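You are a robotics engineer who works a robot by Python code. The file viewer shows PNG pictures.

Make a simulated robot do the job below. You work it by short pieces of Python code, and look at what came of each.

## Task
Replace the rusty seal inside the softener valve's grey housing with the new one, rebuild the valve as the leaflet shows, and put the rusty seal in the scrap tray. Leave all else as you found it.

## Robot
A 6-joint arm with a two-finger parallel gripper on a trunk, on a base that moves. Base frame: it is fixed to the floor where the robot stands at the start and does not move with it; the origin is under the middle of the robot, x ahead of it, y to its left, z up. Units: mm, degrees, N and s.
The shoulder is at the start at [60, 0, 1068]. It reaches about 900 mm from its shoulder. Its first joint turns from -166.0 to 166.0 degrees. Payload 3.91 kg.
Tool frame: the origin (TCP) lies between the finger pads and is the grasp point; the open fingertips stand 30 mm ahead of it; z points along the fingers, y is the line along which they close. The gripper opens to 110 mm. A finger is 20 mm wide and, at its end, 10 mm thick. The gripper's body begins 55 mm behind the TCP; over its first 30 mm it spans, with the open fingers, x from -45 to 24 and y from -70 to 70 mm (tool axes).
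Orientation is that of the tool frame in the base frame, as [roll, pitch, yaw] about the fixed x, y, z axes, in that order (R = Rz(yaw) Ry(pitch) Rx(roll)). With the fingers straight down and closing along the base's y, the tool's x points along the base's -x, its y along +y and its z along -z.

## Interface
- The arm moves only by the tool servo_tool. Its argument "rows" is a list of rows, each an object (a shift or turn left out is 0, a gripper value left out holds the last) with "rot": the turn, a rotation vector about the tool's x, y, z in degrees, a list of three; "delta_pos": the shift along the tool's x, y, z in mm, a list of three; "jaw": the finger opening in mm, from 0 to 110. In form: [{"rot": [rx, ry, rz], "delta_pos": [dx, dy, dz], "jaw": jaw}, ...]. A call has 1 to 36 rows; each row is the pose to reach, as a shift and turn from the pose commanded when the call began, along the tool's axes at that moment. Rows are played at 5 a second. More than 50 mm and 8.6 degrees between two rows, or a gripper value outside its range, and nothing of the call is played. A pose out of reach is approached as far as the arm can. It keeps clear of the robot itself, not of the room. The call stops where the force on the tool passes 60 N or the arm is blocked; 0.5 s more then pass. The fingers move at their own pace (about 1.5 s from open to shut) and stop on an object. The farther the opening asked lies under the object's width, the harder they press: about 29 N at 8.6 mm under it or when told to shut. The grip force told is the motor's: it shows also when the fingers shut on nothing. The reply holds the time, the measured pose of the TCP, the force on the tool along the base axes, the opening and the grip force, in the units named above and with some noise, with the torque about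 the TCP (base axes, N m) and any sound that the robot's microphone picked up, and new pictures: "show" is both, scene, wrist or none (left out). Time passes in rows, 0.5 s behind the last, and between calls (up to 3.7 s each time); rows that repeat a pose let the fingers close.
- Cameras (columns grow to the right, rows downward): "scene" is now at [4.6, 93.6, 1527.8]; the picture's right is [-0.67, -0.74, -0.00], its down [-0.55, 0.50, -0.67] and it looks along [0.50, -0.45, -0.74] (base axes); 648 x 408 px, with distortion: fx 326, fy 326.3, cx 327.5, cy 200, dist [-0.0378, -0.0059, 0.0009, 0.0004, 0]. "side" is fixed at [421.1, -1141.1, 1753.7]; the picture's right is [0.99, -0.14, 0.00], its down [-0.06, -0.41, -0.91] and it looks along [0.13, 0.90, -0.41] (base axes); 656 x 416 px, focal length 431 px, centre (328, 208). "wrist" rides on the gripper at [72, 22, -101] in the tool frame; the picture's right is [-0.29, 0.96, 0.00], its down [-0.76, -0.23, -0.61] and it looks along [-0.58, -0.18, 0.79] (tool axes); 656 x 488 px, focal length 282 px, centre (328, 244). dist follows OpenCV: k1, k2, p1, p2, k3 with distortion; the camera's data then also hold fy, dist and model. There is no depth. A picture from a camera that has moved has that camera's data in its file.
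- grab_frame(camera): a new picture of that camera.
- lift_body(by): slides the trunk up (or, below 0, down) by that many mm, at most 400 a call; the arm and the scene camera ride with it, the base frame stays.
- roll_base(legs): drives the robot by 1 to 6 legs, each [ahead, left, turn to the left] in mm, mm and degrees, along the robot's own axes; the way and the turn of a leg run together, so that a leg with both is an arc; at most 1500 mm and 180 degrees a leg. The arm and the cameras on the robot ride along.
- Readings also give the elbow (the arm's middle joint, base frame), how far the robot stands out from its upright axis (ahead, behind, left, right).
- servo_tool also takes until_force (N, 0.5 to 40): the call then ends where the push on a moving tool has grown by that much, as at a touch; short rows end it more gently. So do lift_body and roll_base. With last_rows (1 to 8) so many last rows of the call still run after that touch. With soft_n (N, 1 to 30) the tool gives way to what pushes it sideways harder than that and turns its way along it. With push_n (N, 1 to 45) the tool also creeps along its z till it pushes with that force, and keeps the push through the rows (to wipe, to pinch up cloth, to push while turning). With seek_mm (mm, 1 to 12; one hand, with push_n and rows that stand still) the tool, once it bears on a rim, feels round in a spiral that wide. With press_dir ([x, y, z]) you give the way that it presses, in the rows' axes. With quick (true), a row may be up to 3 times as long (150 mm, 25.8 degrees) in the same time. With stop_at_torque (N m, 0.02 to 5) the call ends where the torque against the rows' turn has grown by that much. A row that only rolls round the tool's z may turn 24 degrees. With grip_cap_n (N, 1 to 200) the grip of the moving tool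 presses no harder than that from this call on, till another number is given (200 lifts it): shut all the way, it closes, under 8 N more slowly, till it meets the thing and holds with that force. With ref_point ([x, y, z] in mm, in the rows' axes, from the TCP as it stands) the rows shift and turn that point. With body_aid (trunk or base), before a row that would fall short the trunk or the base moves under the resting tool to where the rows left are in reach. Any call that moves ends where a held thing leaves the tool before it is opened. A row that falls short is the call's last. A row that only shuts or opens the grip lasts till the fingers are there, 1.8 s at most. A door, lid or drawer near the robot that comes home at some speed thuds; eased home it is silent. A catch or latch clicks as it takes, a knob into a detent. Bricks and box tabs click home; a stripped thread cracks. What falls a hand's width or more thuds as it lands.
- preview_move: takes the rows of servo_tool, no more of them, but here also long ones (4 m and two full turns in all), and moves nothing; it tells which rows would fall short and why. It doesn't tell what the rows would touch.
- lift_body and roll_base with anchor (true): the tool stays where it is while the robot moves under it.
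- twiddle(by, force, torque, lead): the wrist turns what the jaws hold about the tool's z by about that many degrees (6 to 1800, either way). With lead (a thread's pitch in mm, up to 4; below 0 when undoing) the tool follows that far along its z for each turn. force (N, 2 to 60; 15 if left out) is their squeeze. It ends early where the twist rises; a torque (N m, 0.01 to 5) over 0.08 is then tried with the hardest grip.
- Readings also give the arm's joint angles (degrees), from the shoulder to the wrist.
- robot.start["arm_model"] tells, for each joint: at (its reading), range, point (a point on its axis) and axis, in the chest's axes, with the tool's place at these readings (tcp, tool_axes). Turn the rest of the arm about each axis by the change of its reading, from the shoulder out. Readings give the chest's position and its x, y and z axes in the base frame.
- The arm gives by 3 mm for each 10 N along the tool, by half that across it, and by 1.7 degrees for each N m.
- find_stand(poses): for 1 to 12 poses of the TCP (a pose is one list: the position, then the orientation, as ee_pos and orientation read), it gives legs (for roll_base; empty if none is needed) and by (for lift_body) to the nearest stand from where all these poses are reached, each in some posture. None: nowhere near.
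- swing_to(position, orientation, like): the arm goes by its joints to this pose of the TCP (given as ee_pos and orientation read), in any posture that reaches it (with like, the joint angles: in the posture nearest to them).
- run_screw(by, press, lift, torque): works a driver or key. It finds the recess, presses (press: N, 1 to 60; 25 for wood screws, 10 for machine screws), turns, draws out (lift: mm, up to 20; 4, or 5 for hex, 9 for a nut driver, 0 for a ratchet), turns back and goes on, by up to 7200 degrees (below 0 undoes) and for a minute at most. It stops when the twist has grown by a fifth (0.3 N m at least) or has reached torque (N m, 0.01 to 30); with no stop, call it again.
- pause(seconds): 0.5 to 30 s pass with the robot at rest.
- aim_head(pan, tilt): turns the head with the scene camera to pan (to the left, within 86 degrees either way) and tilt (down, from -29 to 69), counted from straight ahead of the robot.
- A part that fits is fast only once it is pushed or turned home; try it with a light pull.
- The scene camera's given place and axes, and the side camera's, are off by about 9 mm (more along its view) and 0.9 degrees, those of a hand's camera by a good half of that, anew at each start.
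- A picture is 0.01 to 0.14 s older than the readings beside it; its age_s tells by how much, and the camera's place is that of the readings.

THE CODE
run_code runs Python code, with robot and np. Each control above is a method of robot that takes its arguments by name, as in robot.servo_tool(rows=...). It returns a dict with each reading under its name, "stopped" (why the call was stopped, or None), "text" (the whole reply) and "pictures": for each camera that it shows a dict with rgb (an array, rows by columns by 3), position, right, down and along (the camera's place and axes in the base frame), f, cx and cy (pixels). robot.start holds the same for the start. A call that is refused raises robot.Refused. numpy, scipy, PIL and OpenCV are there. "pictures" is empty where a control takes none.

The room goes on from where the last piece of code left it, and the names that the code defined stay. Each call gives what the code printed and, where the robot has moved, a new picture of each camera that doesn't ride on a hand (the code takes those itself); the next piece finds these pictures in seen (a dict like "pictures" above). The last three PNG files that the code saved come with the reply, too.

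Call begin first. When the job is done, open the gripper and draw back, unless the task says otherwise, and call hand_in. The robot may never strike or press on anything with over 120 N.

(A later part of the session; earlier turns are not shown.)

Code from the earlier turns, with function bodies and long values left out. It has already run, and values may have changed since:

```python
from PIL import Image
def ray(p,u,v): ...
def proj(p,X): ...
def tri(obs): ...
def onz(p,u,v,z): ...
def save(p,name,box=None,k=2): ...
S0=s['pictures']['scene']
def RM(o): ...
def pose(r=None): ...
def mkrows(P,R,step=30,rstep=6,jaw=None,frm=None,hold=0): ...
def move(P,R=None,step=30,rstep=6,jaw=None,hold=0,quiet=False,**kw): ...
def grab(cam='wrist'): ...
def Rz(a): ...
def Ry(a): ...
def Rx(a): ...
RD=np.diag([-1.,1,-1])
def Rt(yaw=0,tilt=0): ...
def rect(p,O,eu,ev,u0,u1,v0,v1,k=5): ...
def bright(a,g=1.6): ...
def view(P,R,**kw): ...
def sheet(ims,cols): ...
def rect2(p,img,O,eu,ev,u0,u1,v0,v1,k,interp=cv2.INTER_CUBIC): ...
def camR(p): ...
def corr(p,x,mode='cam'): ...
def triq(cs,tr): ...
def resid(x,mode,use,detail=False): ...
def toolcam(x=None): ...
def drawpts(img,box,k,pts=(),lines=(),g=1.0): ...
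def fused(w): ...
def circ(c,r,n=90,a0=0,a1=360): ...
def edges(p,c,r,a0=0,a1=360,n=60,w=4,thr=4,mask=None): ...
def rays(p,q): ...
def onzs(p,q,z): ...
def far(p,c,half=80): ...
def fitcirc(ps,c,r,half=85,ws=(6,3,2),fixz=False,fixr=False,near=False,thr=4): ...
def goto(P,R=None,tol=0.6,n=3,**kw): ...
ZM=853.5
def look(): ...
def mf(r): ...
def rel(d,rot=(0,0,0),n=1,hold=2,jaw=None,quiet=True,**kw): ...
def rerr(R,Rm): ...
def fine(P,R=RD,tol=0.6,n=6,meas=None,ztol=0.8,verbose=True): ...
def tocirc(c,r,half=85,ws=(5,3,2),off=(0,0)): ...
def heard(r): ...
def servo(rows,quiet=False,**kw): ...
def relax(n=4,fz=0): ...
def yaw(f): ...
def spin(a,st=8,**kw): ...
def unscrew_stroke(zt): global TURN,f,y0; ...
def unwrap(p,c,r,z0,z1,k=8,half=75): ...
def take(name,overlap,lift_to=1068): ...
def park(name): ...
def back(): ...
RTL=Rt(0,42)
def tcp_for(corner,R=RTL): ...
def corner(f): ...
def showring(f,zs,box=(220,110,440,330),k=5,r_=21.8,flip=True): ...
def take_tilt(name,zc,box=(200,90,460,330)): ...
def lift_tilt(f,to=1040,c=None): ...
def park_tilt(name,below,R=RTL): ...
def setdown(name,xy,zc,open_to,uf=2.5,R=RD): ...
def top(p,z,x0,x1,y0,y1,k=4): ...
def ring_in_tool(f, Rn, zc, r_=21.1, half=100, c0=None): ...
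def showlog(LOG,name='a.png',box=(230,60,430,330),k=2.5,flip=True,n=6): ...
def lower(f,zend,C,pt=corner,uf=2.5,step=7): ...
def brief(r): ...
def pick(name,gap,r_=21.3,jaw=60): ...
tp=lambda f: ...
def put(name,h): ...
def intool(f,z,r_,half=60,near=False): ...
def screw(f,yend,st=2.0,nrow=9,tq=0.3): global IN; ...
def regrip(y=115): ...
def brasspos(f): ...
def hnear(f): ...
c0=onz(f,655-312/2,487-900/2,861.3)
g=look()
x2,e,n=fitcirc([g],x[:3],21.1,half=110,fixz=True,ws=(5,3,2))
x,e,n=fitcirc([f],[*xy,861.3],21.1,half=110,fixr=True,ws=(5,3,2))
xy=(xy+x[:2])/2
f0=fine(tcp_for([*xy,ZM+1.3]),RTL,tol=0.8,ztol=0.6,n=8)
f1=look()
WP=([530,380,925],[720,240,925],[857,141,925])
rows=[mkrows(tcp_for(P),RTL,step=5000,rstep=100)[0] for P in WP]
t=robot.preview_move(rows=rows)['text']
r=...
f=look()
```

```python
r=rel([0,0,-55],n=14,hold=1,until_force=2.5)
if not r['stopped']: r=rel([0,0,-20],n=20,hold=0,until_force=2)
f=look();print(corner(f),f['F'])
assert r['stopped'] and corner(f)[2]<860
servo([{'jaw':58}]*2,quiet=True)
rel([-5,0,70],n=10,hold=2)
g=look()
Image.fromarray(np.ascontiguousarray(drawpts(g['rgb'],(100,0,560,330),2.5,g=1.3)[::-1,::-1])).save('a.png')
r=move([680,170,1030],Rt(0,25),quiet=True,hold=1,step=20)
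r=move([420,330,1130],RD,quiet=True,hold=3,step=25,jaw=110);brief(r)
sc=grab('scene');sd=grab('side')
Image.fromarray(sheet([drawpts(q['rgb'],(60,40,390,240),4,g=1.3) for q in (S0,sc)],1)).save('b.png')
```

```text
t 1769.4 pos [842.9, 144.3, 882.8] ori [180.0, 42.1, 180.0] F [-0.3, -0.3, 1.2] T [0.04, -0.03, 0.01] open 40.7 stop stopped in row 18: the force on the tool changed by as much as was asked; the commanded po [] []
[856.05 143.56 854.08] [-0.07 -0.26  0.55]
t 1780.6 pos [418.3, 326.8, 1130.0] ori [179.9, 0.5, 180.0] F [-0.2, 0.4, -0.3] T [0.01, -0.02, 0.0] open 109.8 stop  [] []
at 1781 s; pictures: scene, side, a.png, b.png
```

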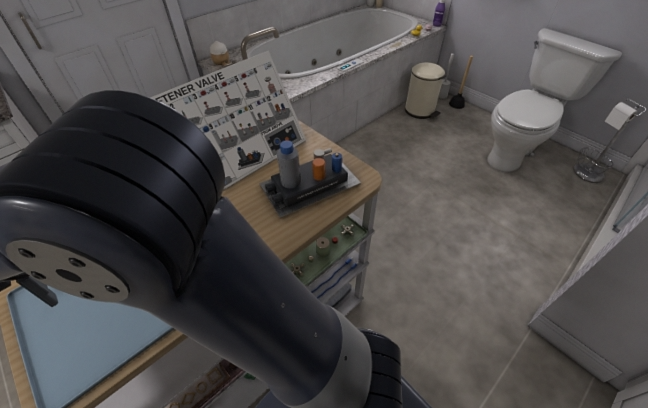

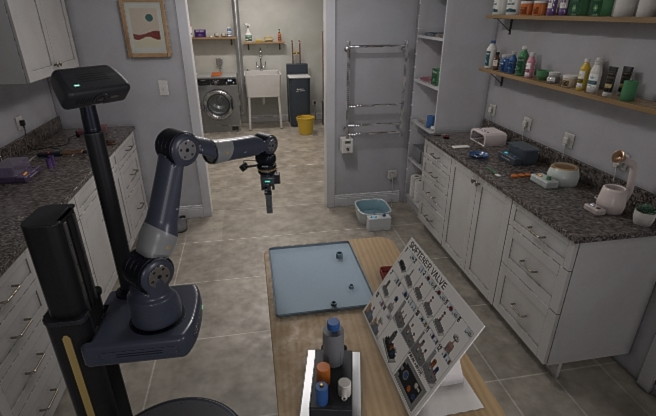

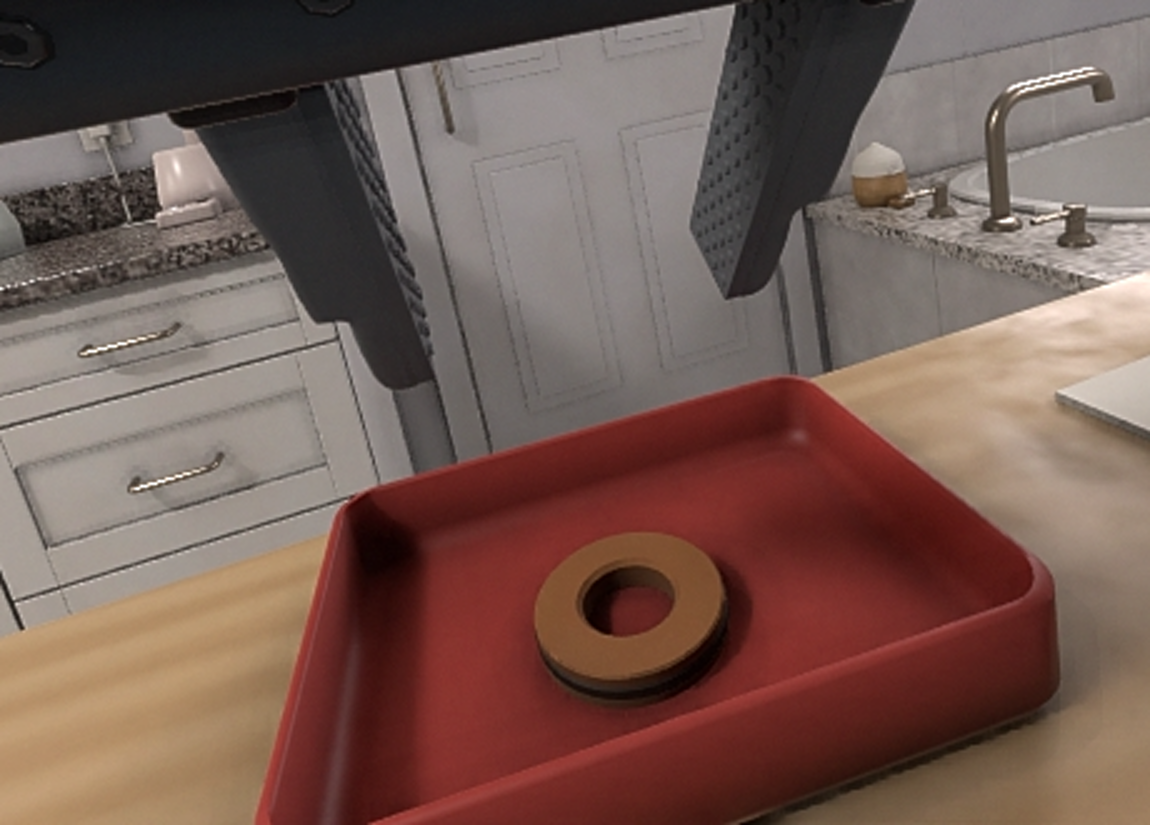

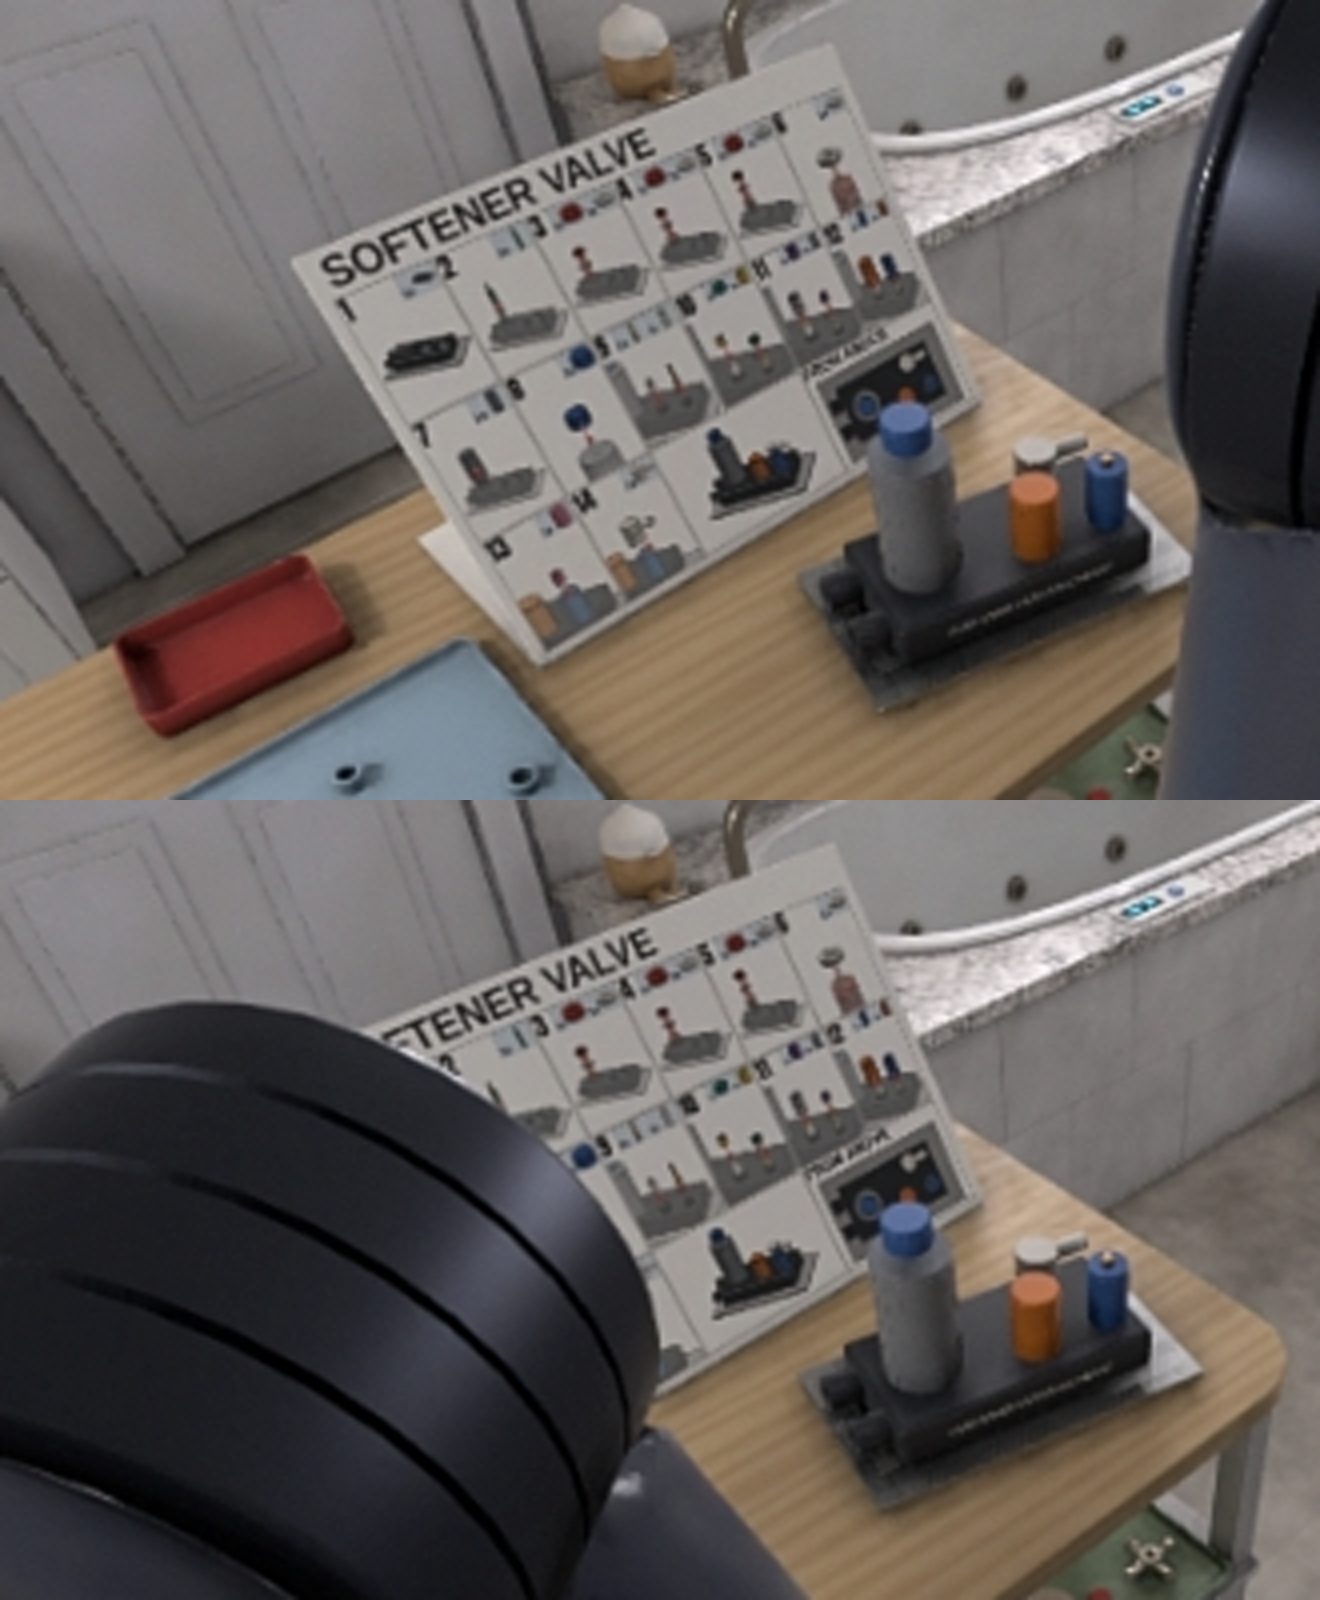

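```python
r=move([420,0,1145],RD,quiet=True,hold=1,step=30)
r=move([350,-280,1145],RD,quiet=True,hold=1,step=30)
r=move([197,-382,1145],RD,quiet=True,hold=3,step=30);brief(r)
robot.pause(seconds=2)
sc=grab('scene')
Image.fromarray(sheet([drawpts(q['rgb'],(0,40,390,400),2.2,g=1.3) for q in (S0,sc)],2)).save('a.png')
```

```text
t 1788.7 pos [196.4, -380.4, 1142.2] ori [-179.9, 0.4, -180.0] F [0.1, 0.0, 0.2] T [0.01, -0.02, -0.06] open 109.8 stop  [] []
at 1791 s; pictures: scene, side, a.png
```

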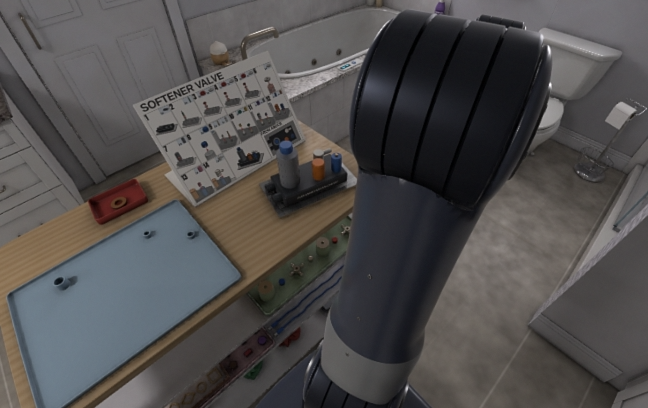

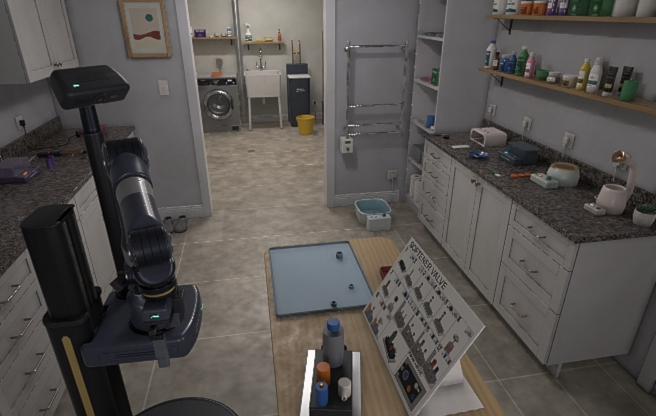

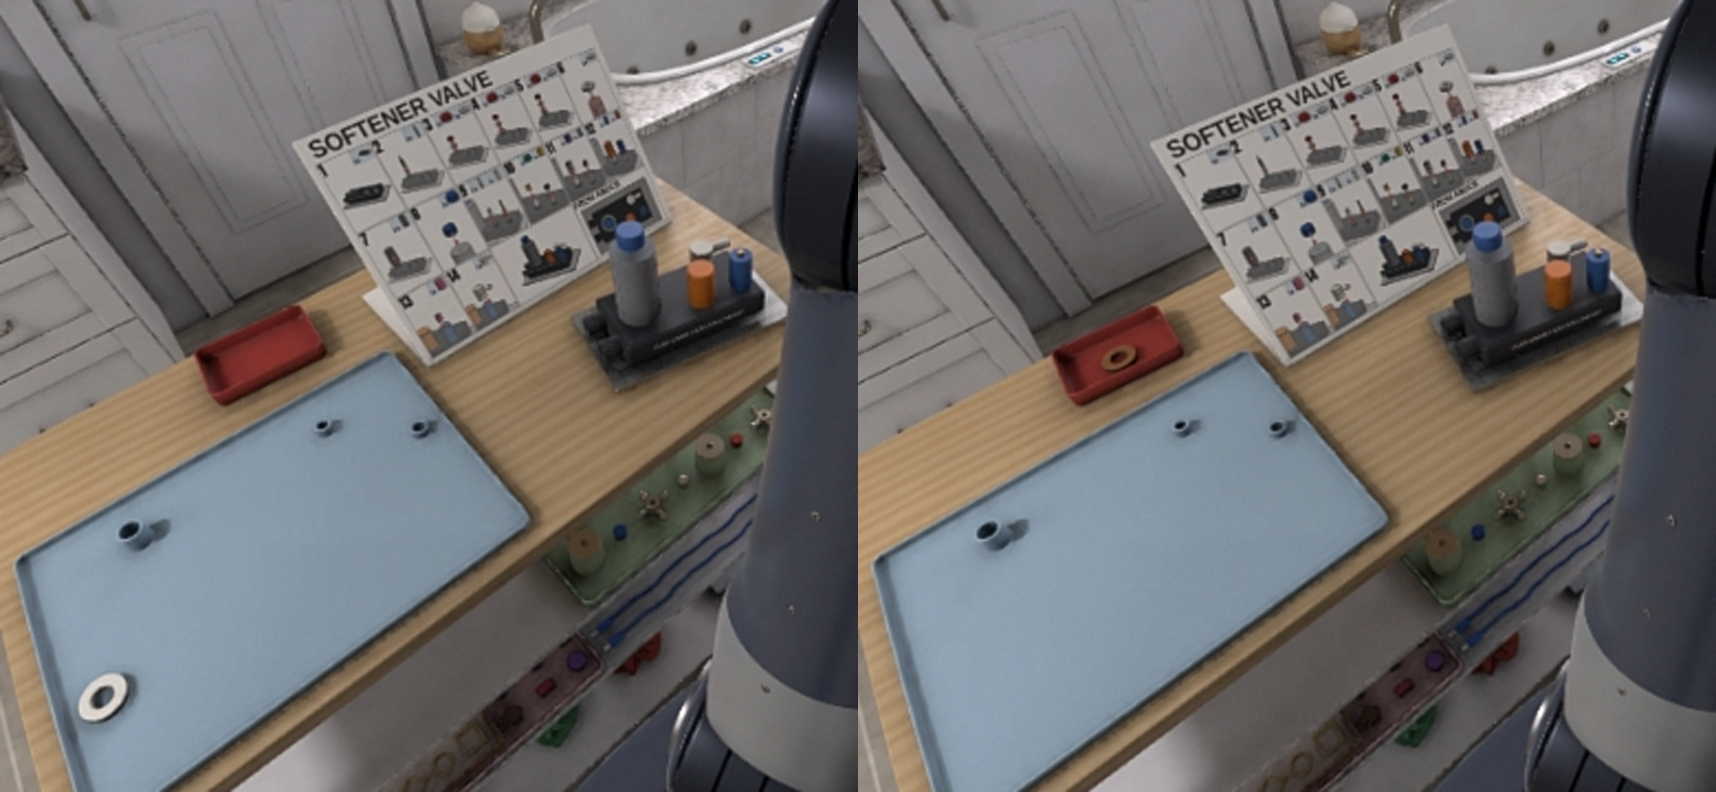

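Request:
hand_in()

```text
Handed in.
```

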